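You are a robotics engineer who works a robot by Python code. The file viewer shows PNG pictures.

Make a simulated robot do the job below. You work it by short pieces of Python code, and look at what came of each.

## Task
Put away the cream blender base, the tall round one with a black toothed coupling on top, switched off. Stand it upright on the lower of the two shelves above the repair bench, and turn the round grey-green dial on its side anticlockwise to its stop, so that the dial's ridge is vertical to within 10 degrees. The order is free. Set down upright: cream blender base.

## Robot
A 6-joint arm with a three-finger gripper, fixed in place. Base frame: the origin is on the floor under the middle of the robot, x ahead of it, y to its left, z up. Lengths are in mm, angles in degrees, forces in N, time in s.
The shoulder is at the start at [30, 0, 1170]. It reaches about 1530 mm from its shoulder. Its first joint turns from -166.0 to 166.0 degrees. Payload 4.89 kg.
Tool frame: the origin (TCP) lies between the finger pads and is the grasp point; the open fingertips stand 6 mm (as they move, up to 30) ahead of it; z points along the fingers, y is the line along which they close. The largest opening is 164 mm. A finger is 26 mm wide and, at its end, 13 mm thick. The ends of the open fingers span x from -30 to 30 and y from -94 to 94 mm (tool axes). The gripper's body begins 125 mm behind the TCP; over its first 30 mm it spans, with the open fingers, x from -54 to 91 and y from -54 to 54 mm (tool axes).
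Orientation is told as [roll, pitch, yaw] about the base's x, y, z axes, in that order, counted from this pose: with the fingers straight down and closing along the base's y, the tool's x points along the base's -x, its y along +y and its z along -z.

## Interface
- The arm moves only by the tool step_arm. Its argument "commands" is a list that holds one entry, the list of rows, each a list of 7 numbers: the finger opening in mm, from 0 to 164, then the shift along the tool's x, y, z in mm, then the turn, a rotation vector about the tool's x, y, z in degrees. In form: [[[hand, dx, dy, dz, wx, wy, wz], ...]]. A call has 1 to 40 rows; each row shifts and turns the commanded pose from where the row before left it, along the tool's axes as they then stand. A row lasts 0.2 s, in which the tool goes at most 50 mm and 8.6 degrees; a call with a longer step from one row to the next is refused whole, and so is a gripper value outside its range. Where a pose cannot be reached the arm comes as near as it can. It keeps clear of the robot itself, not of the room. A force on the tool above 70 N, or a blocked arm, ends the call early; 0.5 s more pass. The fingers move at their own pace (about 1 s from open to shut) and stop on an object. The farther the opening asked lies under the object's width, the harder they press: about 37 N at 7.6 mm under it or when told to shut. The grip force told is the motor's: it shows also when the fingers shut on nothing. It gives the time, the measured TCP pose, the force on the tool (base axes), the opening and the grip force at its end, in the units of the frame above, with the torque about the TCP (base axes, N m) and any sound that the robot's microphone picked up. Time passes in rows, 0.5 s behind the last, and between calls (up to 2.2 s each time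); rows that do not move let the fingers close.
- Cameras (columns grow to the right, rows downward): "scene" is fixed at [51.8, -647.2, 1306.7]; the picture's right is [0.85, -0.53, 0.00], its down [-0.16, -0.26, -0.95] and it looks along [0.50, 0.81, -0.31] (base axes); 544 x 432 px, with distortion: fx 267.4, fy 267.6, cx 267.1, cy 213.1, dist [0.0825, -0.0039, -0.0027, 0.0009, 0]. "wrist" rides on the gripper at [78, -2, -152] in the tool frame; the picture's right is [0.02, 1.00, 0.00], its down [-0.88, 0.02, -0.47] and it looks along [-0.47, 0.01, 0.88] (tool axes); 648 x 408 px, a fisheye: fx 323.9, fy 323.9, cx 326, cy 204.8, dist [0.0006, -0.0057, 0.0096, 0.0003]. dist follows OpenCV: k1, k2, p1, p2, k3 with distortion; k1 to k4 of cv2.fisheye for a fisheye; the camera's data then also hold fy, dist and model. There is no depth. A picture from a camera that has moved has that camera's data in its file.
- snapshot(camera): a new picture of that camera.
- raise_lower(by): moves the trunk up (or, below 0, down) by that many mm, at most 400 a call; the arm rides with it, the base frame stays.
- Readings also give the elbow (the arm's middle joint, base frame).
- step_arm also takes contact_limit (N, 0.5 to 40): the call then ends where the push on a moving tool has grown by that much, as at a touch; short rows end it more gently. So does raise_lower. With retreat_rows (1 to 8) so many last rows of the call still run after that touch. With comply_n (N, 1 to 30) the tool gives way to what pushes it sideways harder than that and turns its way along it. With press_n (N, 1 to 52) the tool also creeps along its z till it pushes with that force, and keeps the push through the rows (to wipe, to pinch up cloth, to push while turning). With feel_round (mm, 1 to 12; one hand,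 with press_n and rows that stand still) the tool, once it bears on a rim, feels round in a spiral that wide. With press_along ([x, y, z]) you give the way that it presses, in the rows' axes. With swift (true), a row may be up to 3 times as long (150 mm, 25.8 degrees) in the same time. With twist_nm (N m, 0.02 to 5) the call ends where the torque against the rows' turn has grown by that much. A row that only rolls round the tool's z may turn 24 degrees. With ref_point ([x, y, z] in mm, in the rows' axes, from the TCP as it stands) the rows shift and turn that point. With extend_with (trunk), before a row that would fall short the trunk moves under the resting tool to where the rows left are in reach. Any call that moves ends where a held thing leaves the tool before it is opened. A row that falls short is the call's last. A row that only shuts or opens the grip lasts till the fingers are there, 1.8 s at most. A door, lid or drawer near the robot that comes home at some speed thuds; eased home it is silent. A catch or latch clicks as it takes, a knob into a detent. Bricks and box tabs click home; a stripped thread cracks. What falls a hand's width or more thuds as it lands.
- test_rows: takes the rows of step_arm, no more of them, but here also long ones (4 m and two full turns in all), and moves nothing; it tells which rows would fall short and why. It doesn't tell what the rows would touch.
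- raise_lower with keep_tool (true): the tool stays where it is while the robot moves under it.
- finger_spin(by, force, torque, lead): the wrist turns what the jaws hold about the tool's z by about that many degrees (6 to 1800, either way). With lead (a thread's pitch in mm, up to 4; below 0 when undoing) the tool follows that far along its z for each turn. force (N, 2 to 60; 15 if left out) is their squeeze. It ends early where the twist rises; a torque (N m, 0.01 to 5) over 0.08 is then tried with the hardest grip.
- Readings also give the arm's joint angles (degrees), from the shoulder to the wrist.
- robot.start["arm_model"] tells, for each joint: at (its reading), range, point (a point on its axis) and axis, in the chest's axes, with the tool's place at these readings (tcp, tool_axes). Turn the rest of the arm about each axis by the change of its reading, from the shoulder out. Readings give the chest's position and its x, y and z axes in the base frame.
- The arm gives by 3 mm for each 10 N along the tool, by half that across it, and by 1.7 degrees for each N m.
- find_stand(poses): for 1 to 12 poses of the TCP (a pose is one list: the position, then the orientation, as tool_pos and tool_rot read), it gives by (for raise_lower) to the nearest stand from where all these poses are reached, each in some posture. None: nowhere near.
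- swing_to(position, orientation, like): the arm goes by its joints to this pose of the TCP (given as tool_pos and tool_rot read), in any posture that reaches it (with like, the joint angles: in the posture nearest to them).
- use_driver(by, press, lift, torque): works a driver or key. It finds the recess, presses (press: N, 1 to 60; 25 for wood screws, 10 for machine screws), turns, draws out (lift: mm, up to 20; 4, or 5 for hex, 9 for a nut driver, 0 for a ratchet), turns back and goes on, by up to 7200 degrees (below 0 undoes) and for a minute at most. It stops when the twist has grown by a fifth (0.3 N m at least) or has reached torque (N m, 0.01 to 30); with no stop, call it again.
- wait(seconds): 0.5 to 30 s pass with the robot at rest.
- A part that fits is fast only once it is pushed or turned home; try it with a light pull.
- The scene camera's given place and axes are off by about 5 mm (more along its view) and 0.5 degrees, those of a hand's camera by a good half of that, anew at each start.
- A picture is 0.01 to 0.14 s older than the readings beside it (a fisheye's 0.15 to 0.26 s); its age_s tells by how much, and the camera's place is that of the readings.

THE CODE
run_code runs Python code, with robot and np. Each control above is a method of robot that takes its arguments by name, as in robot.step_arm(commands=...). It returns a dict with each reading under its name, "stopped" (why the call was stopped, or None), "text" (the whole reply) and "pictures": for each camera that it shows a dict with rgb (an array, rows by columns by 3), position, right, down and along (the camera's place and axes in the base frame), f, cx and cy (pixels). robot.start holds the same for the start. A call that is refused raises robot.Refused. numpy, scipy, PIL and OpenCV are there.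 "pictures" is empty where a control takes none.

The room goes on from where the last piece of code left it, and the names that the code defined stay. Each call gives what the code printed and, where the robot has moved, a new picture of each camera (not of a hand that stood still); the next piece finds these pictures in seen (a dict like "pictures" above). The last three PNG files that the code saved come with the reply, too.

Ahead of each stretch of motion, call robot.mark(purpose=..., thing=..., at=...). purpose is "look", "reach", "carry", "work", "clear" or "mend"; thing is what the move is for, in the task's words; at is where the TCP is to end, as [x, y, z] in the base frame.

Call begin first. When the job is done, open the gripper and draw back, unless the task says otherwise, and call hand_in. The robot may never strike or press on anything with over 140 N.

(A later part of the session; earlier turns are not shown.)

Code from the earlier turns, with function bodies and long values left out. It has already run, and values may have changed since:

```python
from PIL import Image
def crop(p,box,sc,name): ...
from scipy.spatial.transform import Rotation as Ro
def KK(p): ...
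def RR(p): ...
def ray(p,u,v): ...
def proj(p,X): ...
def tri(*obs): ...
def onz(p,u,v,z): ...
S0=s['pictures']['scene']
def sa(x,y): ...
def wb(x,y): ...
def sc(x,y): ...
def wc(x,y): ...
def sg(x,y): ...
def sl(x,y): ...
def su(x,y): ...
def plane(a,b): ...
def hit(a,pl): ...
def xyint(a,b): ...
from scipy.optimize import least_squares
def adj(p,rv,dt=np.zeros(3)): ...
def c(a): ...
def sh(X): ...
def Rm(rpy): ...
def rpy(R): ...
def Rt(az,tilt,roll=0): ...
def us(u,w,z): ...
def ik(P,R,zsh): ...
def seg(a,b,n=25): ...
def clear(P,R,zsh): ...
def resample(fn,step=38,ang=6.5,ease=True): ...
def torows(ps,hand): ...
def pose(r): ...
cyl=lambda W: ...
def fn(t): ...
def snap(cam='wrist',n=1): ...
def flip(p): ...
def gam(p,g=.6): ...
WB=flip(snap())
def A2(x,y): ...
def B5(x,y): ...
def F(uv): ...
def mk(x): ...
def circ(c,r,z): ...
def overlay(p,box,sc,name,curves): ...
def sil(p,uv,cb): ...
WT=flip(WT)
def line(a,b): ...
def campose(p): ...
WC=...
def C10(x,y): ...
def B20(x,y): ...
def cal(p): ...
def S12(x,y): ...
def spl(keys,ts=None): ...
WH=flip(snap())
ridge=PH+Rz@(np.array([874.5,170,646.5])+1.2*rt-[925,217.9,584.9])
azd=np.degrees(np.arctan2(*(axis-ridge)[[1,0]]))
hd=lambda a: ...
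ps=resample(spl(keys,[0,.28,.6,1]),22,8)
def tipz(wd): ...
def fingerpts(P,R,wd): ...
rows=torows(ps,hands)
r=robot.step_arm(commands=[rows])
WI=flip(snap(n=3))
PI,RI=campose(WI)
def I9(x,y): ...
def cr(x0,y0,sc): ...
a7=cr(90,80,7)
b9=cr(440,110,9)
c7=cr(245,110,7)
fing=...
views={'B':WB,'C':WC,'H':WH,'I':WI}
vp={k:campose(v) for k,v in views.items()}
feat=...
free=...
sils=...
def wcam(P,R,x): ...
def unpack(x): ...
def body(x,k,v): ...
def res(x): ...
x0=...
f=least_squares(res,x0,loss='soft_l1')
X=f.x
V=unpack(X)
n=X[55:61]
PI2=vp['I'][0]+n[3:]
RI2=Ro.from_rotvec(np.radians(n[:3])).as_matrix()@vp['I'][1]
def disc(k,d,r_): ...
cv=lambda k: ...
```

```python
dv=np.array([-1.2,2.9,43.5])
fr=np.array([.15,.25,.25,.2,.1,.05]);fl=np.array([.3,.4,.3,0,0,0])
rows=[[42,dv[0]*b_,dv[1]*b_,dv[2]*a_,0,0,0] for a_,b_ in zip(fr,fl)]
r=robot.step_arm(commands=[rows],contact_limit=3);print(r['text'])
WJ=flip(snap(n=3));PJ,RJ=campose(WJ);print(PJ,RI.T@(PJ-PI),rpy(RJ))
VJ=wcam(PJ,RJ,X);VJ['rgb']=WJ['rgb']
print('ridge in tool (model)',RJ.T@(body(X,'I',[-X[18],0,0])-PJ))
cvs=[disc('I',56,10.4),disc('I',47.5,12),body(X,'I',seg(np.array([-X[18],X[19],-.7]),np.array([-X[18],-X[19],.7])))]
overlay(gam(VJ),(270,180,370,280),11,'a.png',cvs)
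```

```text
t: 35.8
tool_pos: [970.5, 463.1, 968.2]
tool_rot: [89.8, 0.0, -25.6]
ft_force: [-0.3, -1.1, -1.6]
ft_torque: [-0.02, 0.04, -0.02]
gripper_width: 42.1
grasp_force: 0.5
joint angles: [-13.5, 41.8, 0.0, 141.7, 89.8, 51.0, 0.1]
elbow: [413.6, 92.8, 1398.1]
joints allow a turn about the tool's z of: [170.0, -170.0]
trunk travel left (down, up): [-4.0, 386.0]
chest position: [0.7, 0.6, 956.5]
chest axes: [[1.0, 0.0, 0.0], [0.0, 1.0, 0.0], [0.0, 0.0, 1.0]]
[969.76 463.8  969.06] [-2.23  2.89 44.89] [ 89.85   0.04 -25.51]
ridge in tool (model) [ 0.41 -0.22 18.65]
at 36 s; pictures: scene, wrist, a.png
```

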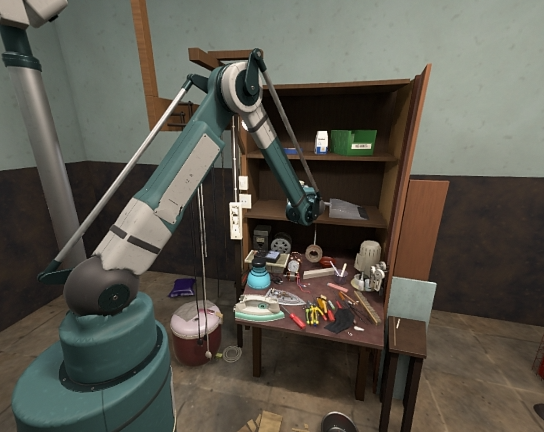

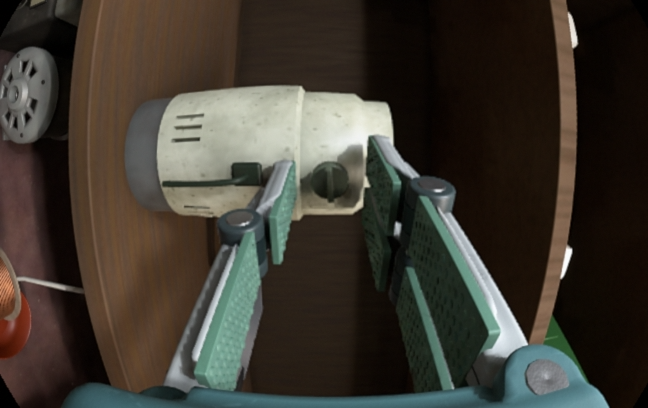

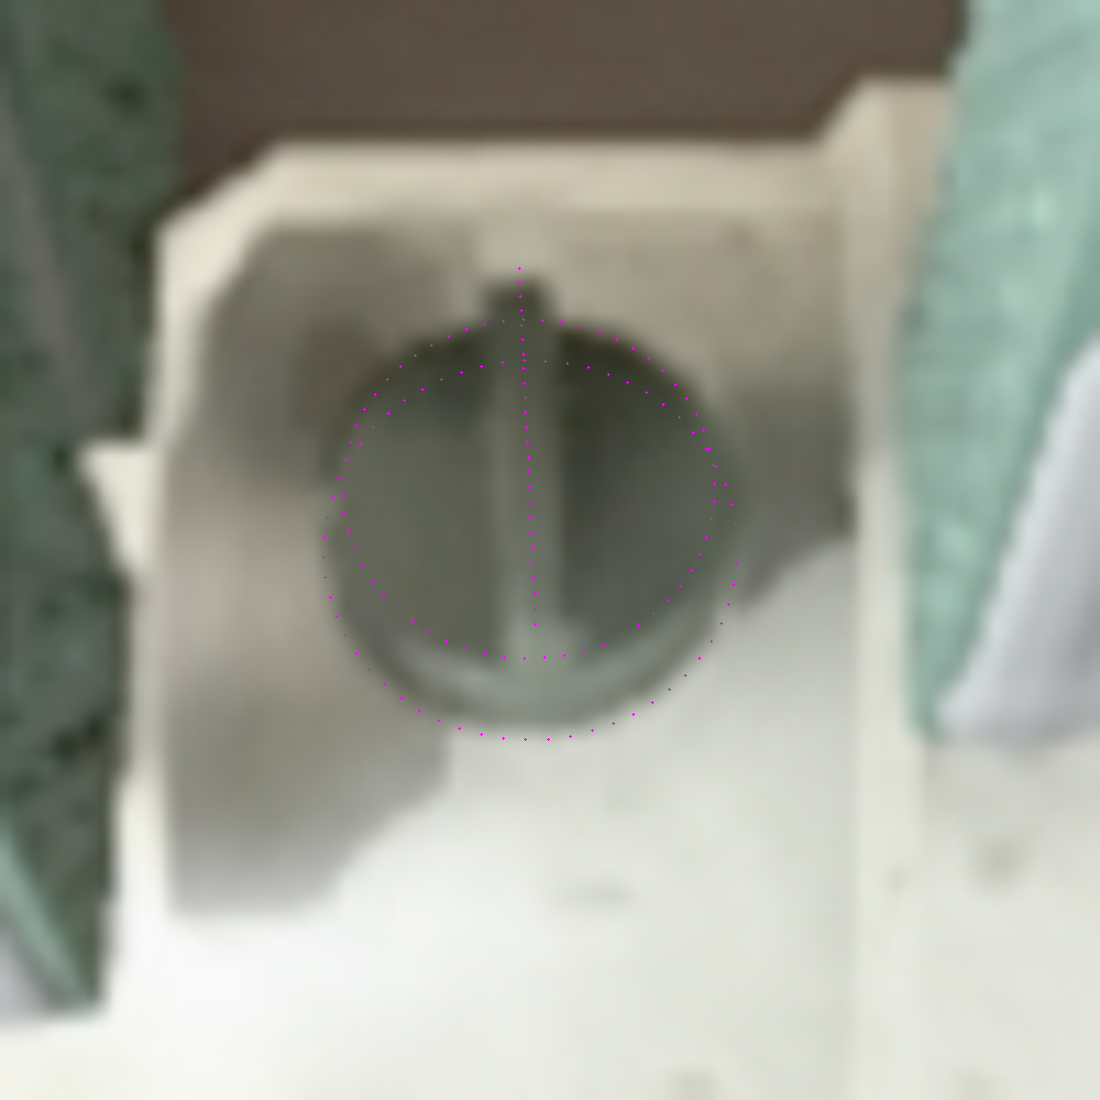

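```python
r=robot.step_arm(commands=[[[18,0,0,0,0,0,0],[18,0,0,0,0,0,0]]]);print(r['text'])
WK=flip(snap(n=2));crop(gam(WK),(250,160,390,300),8,'a.png')
```

```text
t: 37.4
tool_pos: [968.9, 463.5, 967.4]
tool_rot: [89.9, -0.2, -25.6]
ft_force: [0.6, -0.7, 0.0]
mean force: [-0.29, -0.27, -0.43]
ft_torque: [-0.01, 0.03, -0.01]
gripper_width: 22.9
grasp_force: 21.6
joint angles: [-13.5, 41.9, 0.0, 141.8, 89.9, 50.9, 0.0]
elbow: [412.3, 93.6, 1395.8]
joints allow a turn about the tool's z of: [170.0, -170.0]
trunk travel left (down, up): [-4.0, 386.0]
chest position: [0.8, 0.7, 956.5]
chest axes: [[1.0, 0.0, -0.0002], [0.0, 1.0, -0.0001], [0.0002, 0.0001, 1.0]]
at 37 s; pictures: scene, wrist, a.png
```

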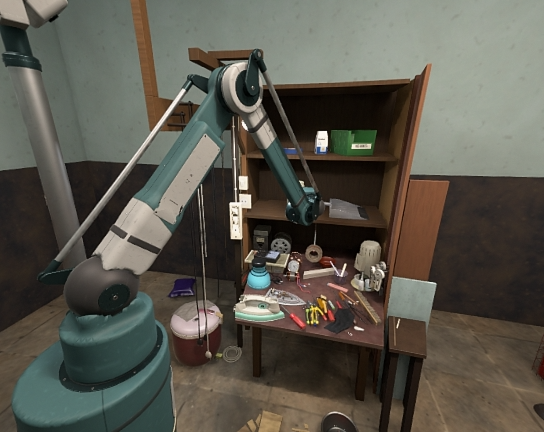

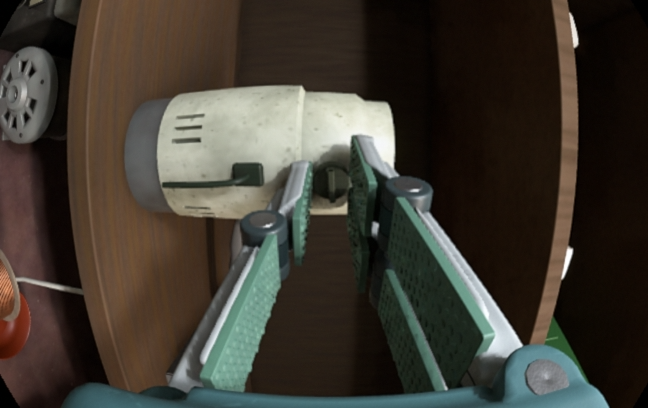

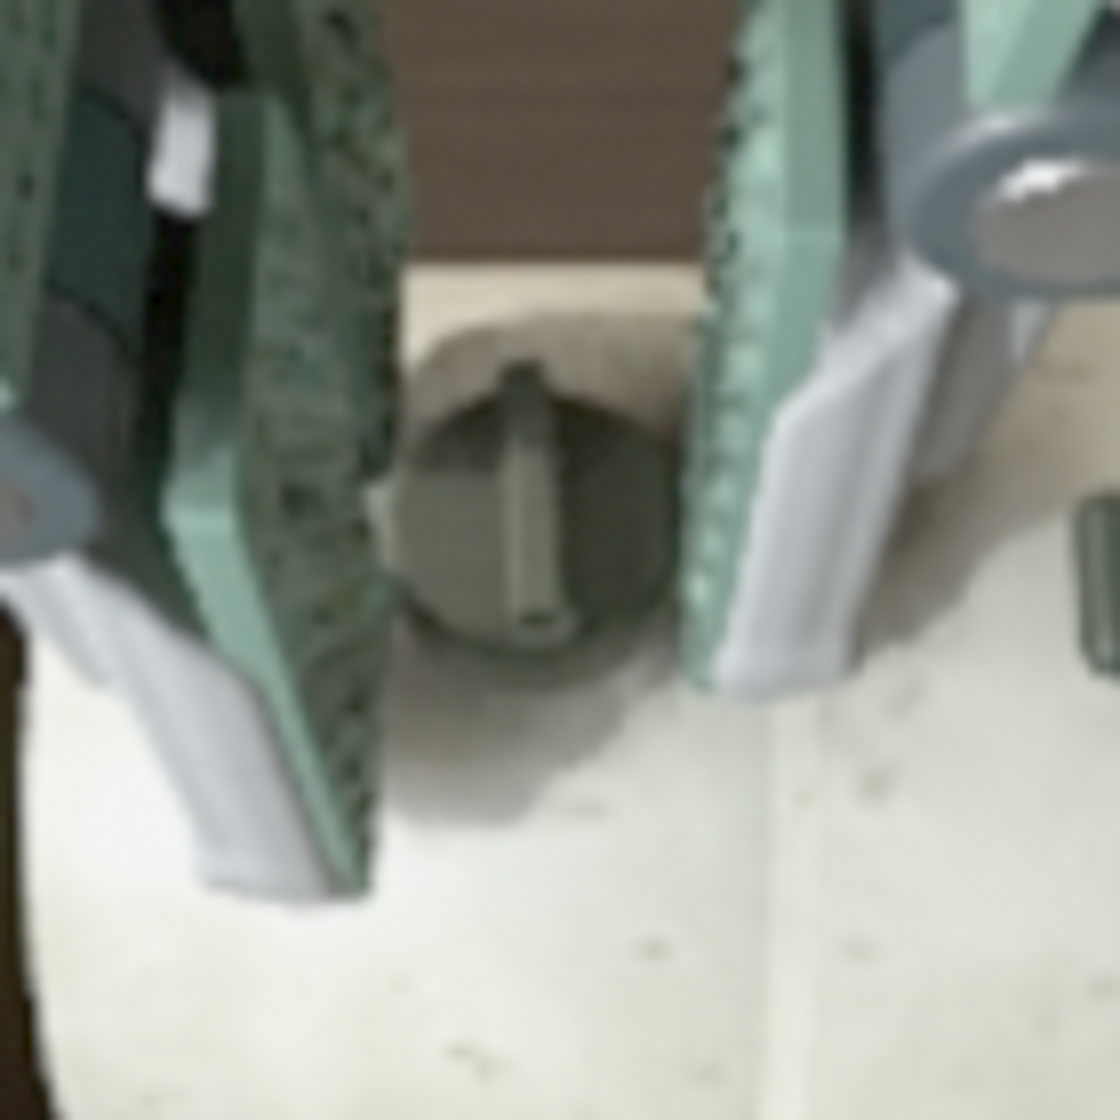

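```python
robot.mark(purpose='work',thing='round grey-green dial',at=PJ.tolist())
steps=[2,4]+[6]*10+[5,4,3]+[2]*9
r=robot.step_arm(commands=[[[18,0,0,0,0,0,-a_] for a_ in steps]],twist_nm=0.18);print(r['text'])
WL=flip(snap(n=2));PL,RL=campose(WL);print(PL,Ro.from_matrix(RJ.T@RL).as_rotvec(degrees=True),'twist',np.array(r['ft_torque'])@RL[:,2])
crop(gam(WL),(250,160,390,300),8,'a.png');crop(gam(WL,.7),(0,0,648,408),2,'b.png')
```

```text
t: 41.9
tool_pos: [968.5, 461.9, 968.0]
tool_rot: [87.0, -86.3, -22.7]
ft_force: [1.0, -2.0, 0.2]
ft_torque: [0.03, 0.01, -0.11]
gripper_width: 22.9
grasp_force: 20.8
joint angles: [-13.5, 41.7, 0.0, 141.8, 89.8, 50.8, -86.2]
elbow: [414.6, 91.9, 1397.6]
joints allow a turn about the tool's z of: [250.0, -80.0]
trunk travel left (down, up): [-4.0, 386.0]
chest position: [0.8, 0.6, 956.5]
chest axes: [[1.0, 0.0, -0.0001], [0.0, 1.0, 0.0], [0.0001, 0.0, 1.0]]
stopped in row 21: the torque grew by the amount asked; the commanded pose is now the measured one
[969.5  462.87 968.36] [  0.26  -0.14 -86.37] twist 0.022487591014498407
at 42 s; pictures: scene, wrist, a.png, b.png
```

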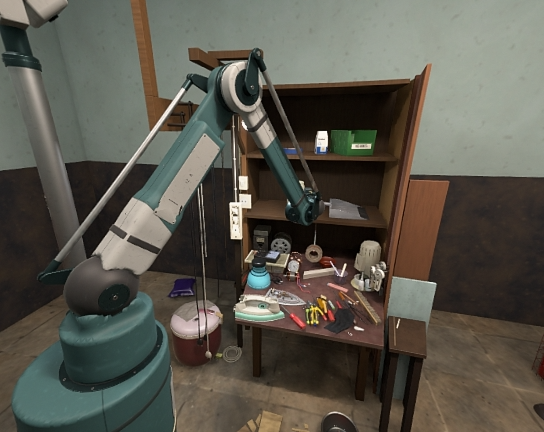

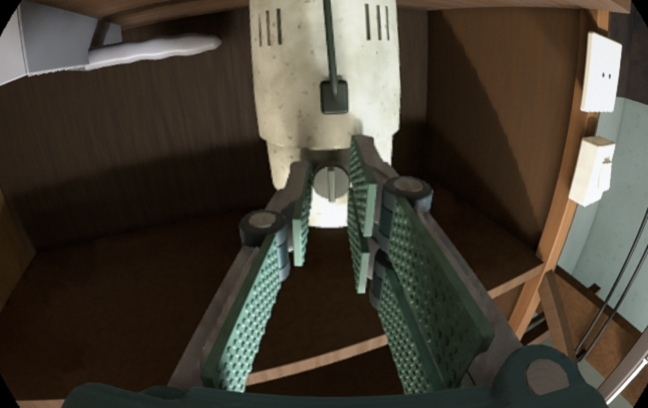

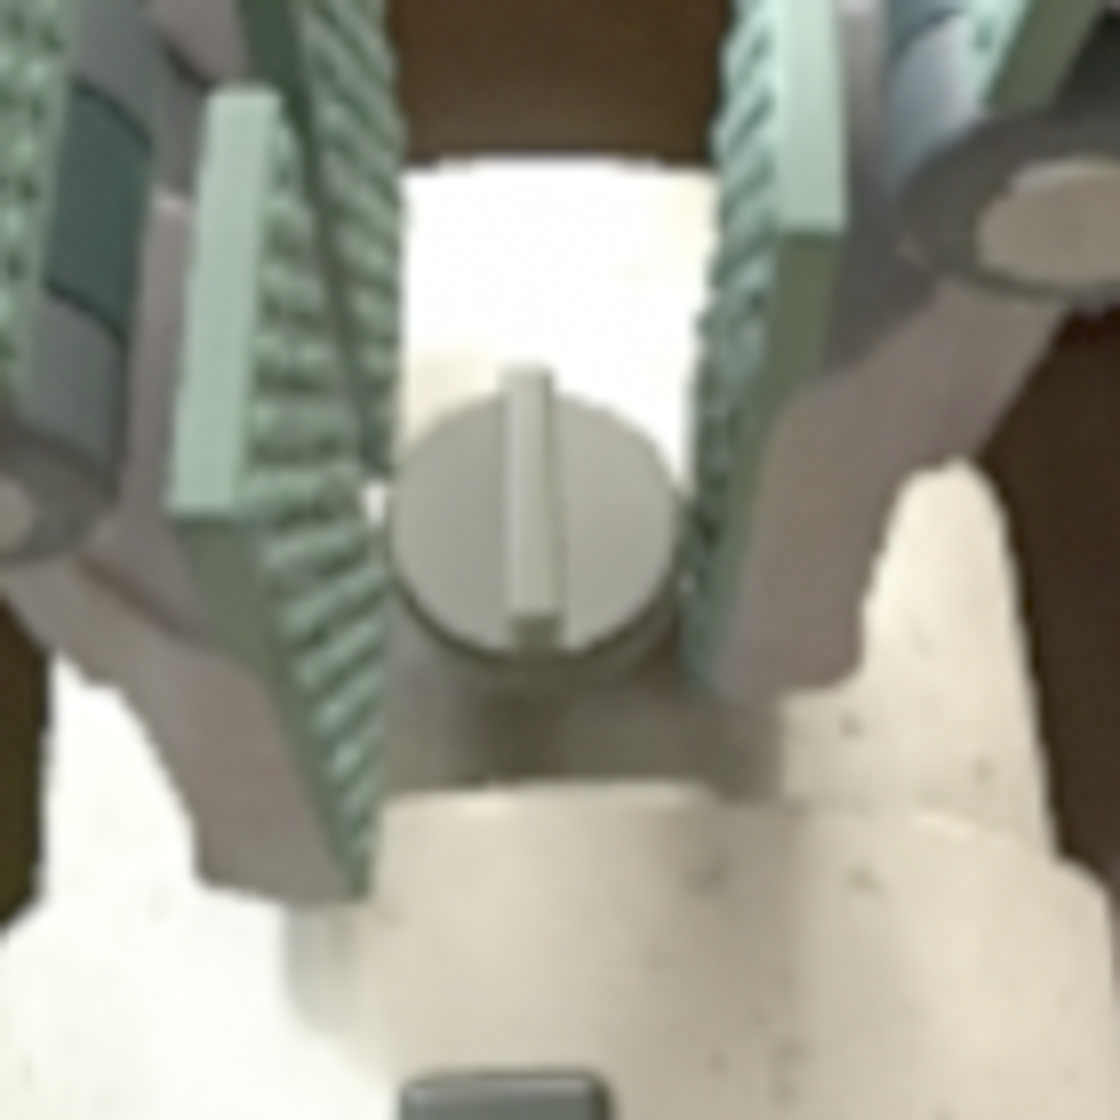

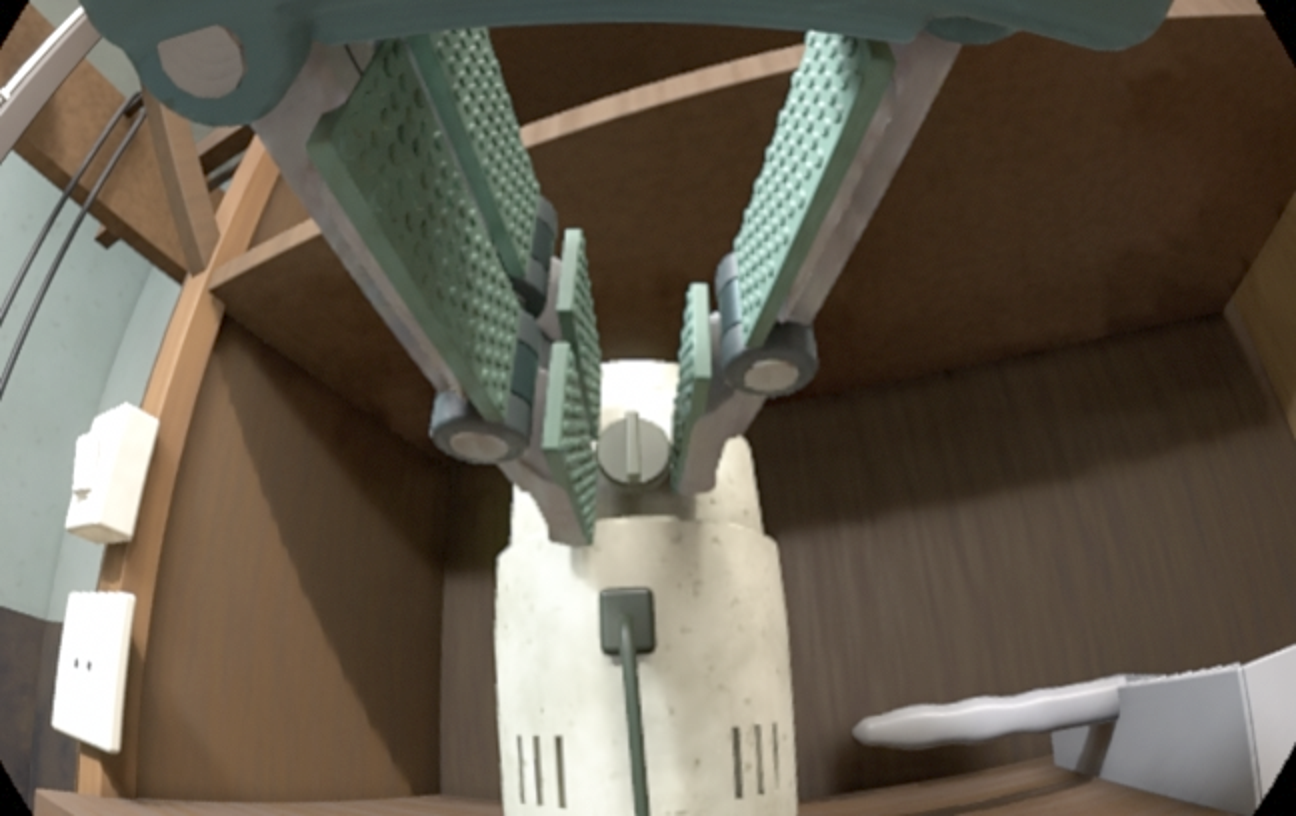

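```python
k8=cr(250,160,8)
def ridge_angle(W,top,bot):
    P,R=campose(W);Vv=wcam(P,R,X);n=hd(X[17]);pl=(n,n@body(X,'I',[-X[18],0,0]))
    a_,b_=hit((Vv,*top),pl),hit((Vv,*bot),pl);d=a_-b_;left=np.cross([0,0,1],n)
    return round(np.degrees(np.arctan2(d@left,d[2])),1),round(np.linalg.norm(d),1)
print('now, ccw from vertical',ridge_angle(WL,k8(527,368),k8(535,612)))
print('before',ridge_angle(WK,k8(536,612),k8(521,365)))
print('cord',ridge_angle(WL,A2(629,660),A2(642,810)))
```

```text
now, ccw from vertical (np.float64(-0.5), np.float64(20.2))
before (np.float64(94.8), np.float64(20.4))
cord (np.float64(2.3), np.float64(41.4))
at 42 s; pictures: none, as the robot has not moved
```

```python
rows=[[50,0,0,0,0,0,0]]+[[50 if i<2 else 80,0,0,-d_,0,0,0] for i,d_ in enumerate([8,18,28,32,30,20,10])]
t=robot.test_rows(commands=[rows])['text'];print(t,clear(PL-146*RL[:,2],RL,956.5))
if t.startswith('every'):
    robot.mark(purpose='clear',thing='round grey-green dial',at=(PL-146*RL[:,2]).tolist())
    r=robot.step_arm(commands=[rows]);print(r['text'])
    WM=flip(snap(n=3));SM=snap('scene',2)
    crop(gam(WM,.8),(0,0,648,408),2,'a.png');crop(WM,(270,240,370,400),8,'b.png')
    Image.fromarray(np.hstack([S0['rgb'][40:360,170:420],SM['rgb'][40:360,170:420]])).resize((1500,960),Image.BICUBIC).save('c.png')
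```

```text
every row is in reach (array([ -4.89,  36.79, 147.42,  89.73,  59.35, -86.2 ]), [(160, 'f1t', 'loshelf'), (190, 'f1t', 'upshelf'), (197, 'upper', 'beam')])
t: 44.9
tool_pos: [904.6, 329.7, 967.6]
tool_rot: [87.4, -86.3, -23.2]
ft_force: [-0.3, 0.1, -1.5]
ft_torque: [0.03, 0.02, 0.01]
gripper_width: 80.2
grasp_force: 0.0
joint angles: [-4.8, 36.8, 0.0, 147.8, 89.8, 59.4, -86.2]
elbow: [386.3, 28.7, 1429.2]
joints allow a turn about the tool's z of: [250.0, -80.0]
trunk travel left (down, up): [-4.0, 386.0]
chest position: [0.8, 0.6, 956.5]
chest axes: [[1.0, 0.0, -0.0001], [0.0, 1.0, 0.0], [0.0001, 0.0, 1.0]]
at 45 s; pictures: scene, wrist, a.png, b.png, c.png
```

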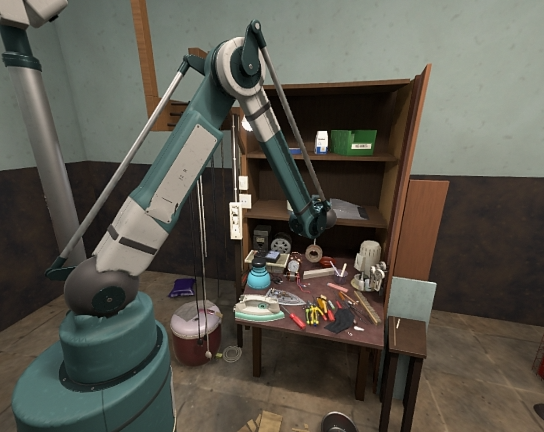

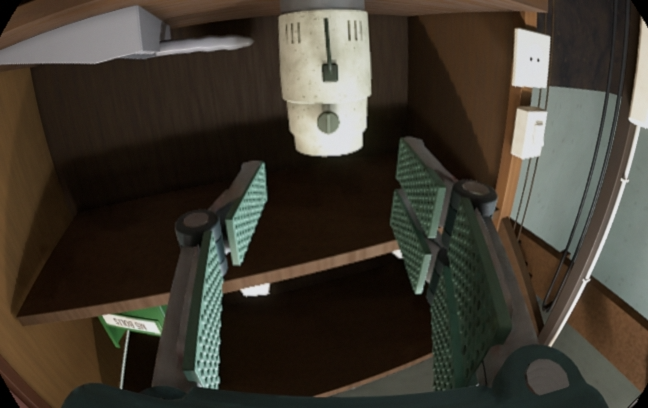

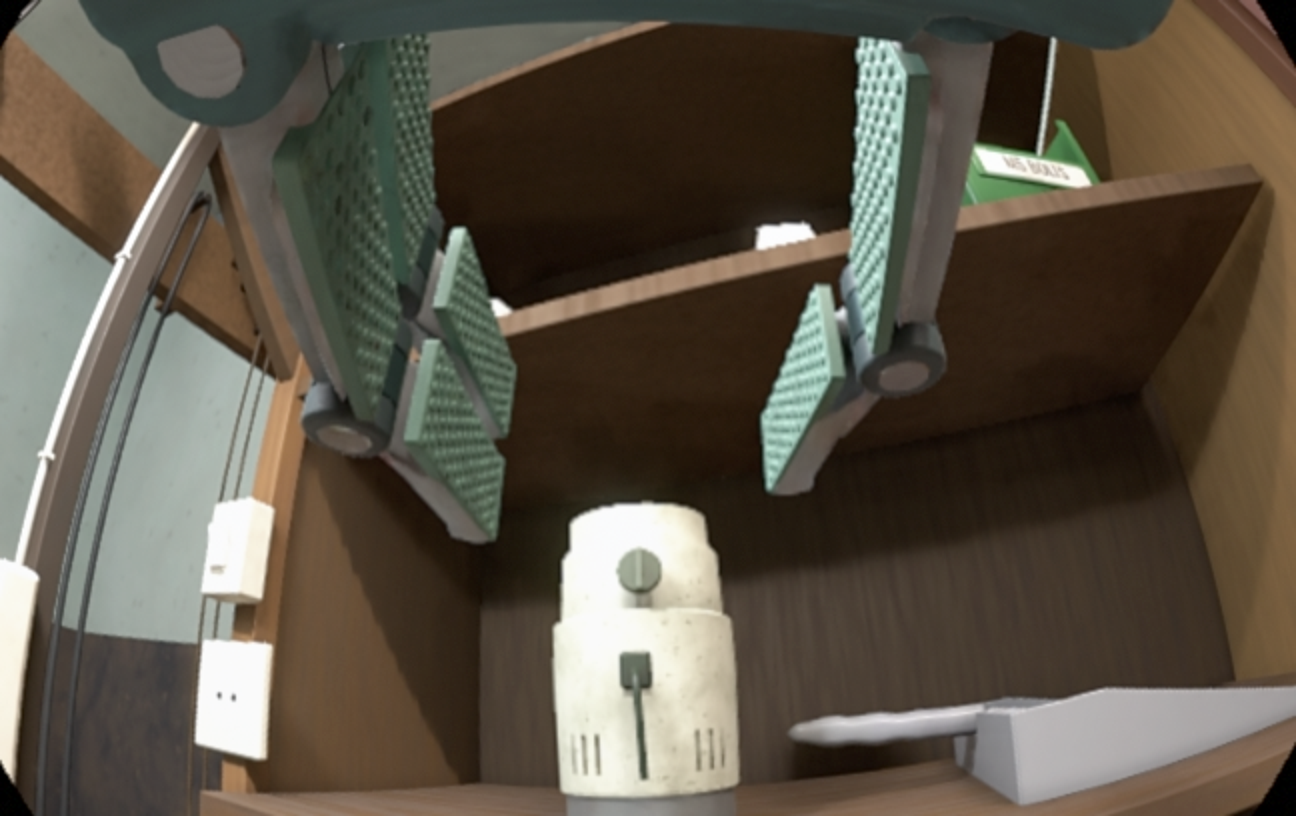

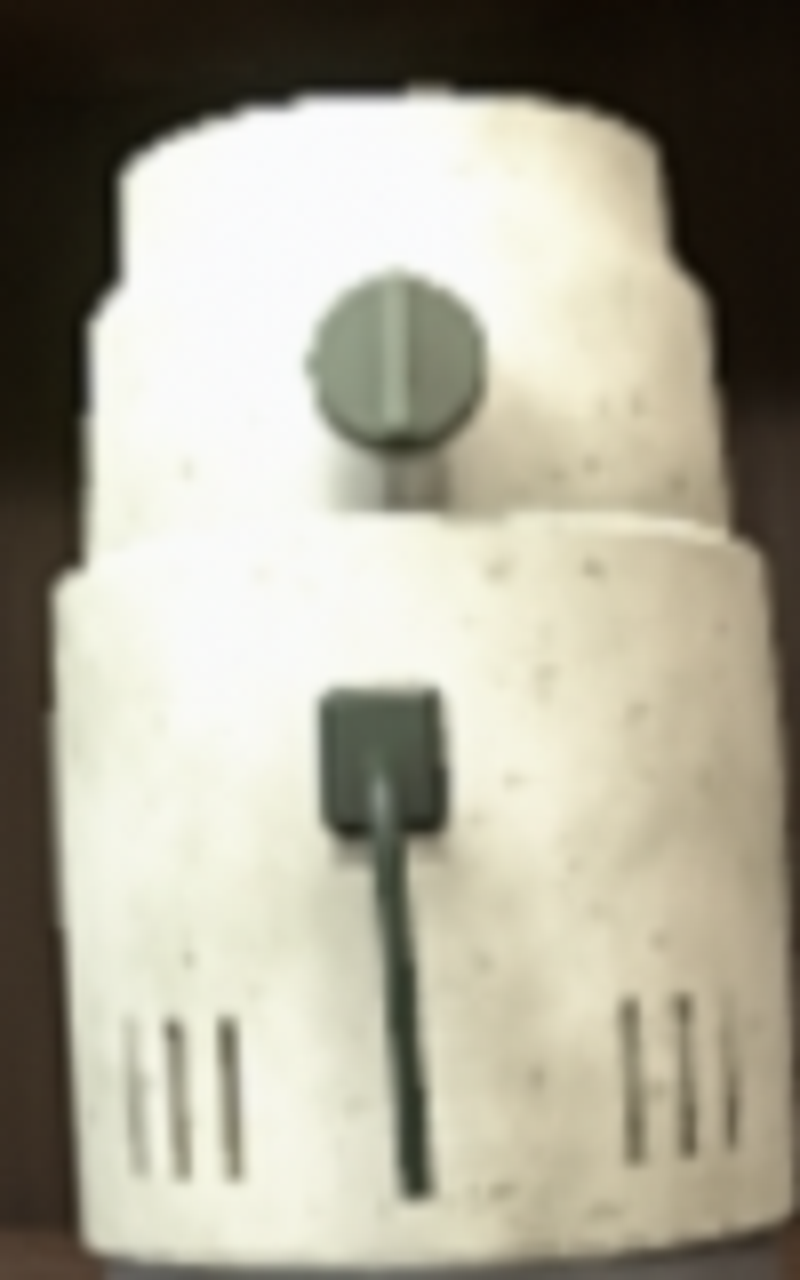

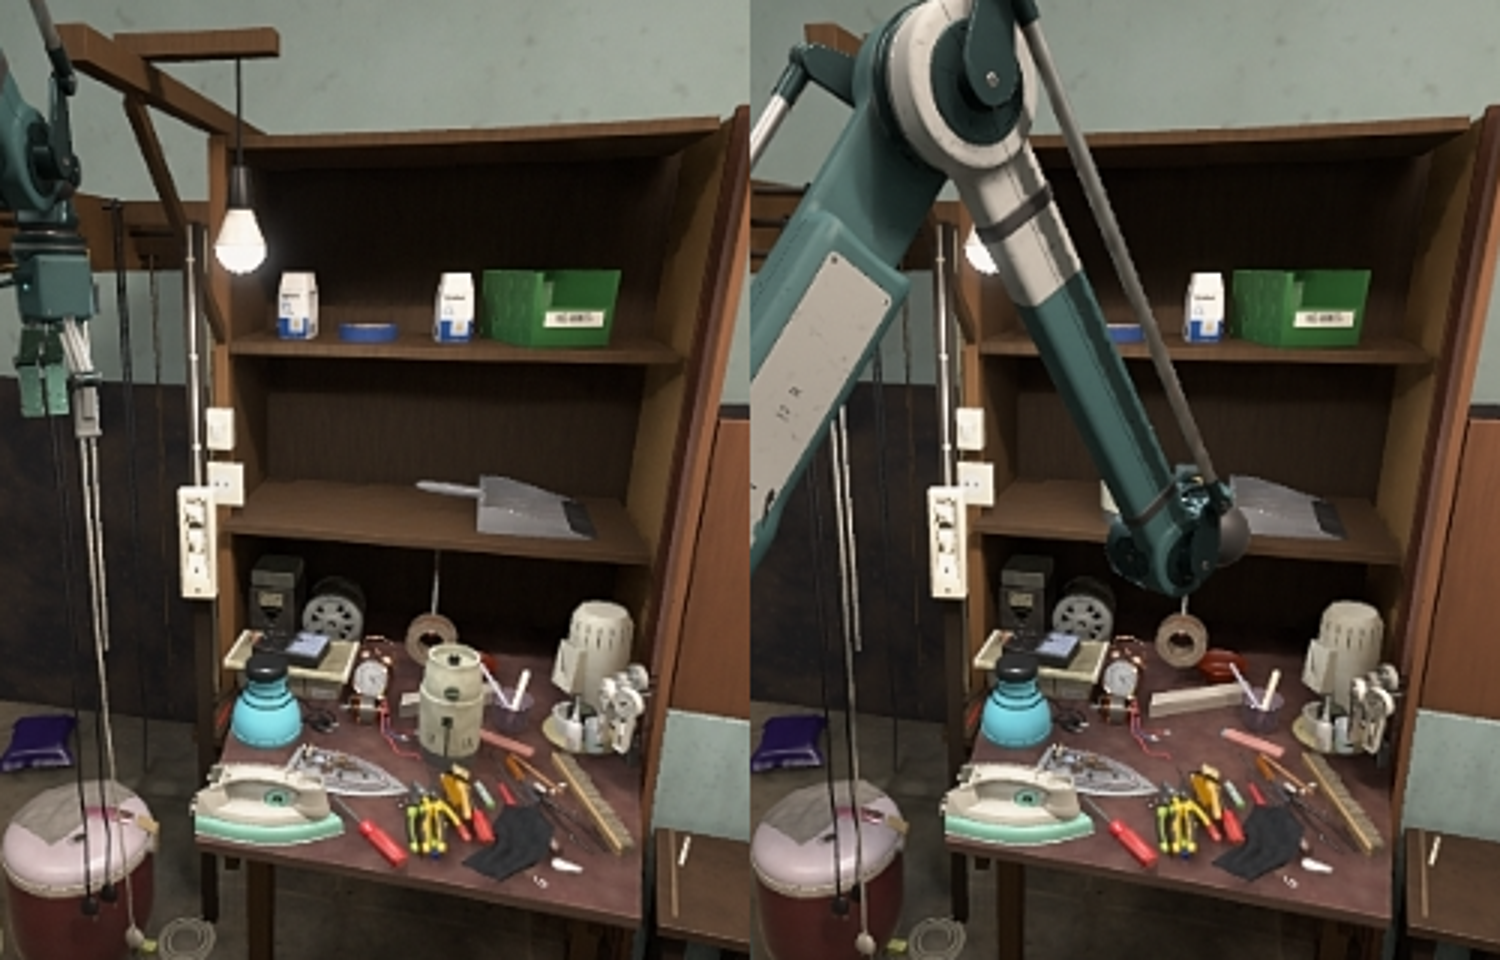

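```python
m8=cr(270,240,8)
print('ridge',ridge_angle(WM,m8(395,272),m8(396,425)))
P,R=campose(WM);VM=wcam(P,R,X);VM['rgb']=WM['rgb'];cb=X[14:16]
for l,rr in [((120,190),(663,165)),((55,610),(765,575)),((83,1230),(797,1190))]: print(sil(VM,m8(*l),cb),sil(VM,m8(*rr),cb))
print(sh(np.r_[cb,818]))
```

```text
ridge (np.float64(-2.1), np.float64(20.3))
(np.float64(-42.9), np.float64(1005.0)) (np.float64(41.3), np.float64(1005.2))
(np.float64(-53.2), np.float64(939.5)) (np.float64(51.5), np.float64(940.0))
(np.float64(-51.4), np.float64(847.6)) (np.float64(49.7), np.float64(848.6))
[291.22  71.32 818.  ]
at 45 s; pictures: none, as the robot has not moved
```

Request:
hand_in()

```text
Handed in.
```

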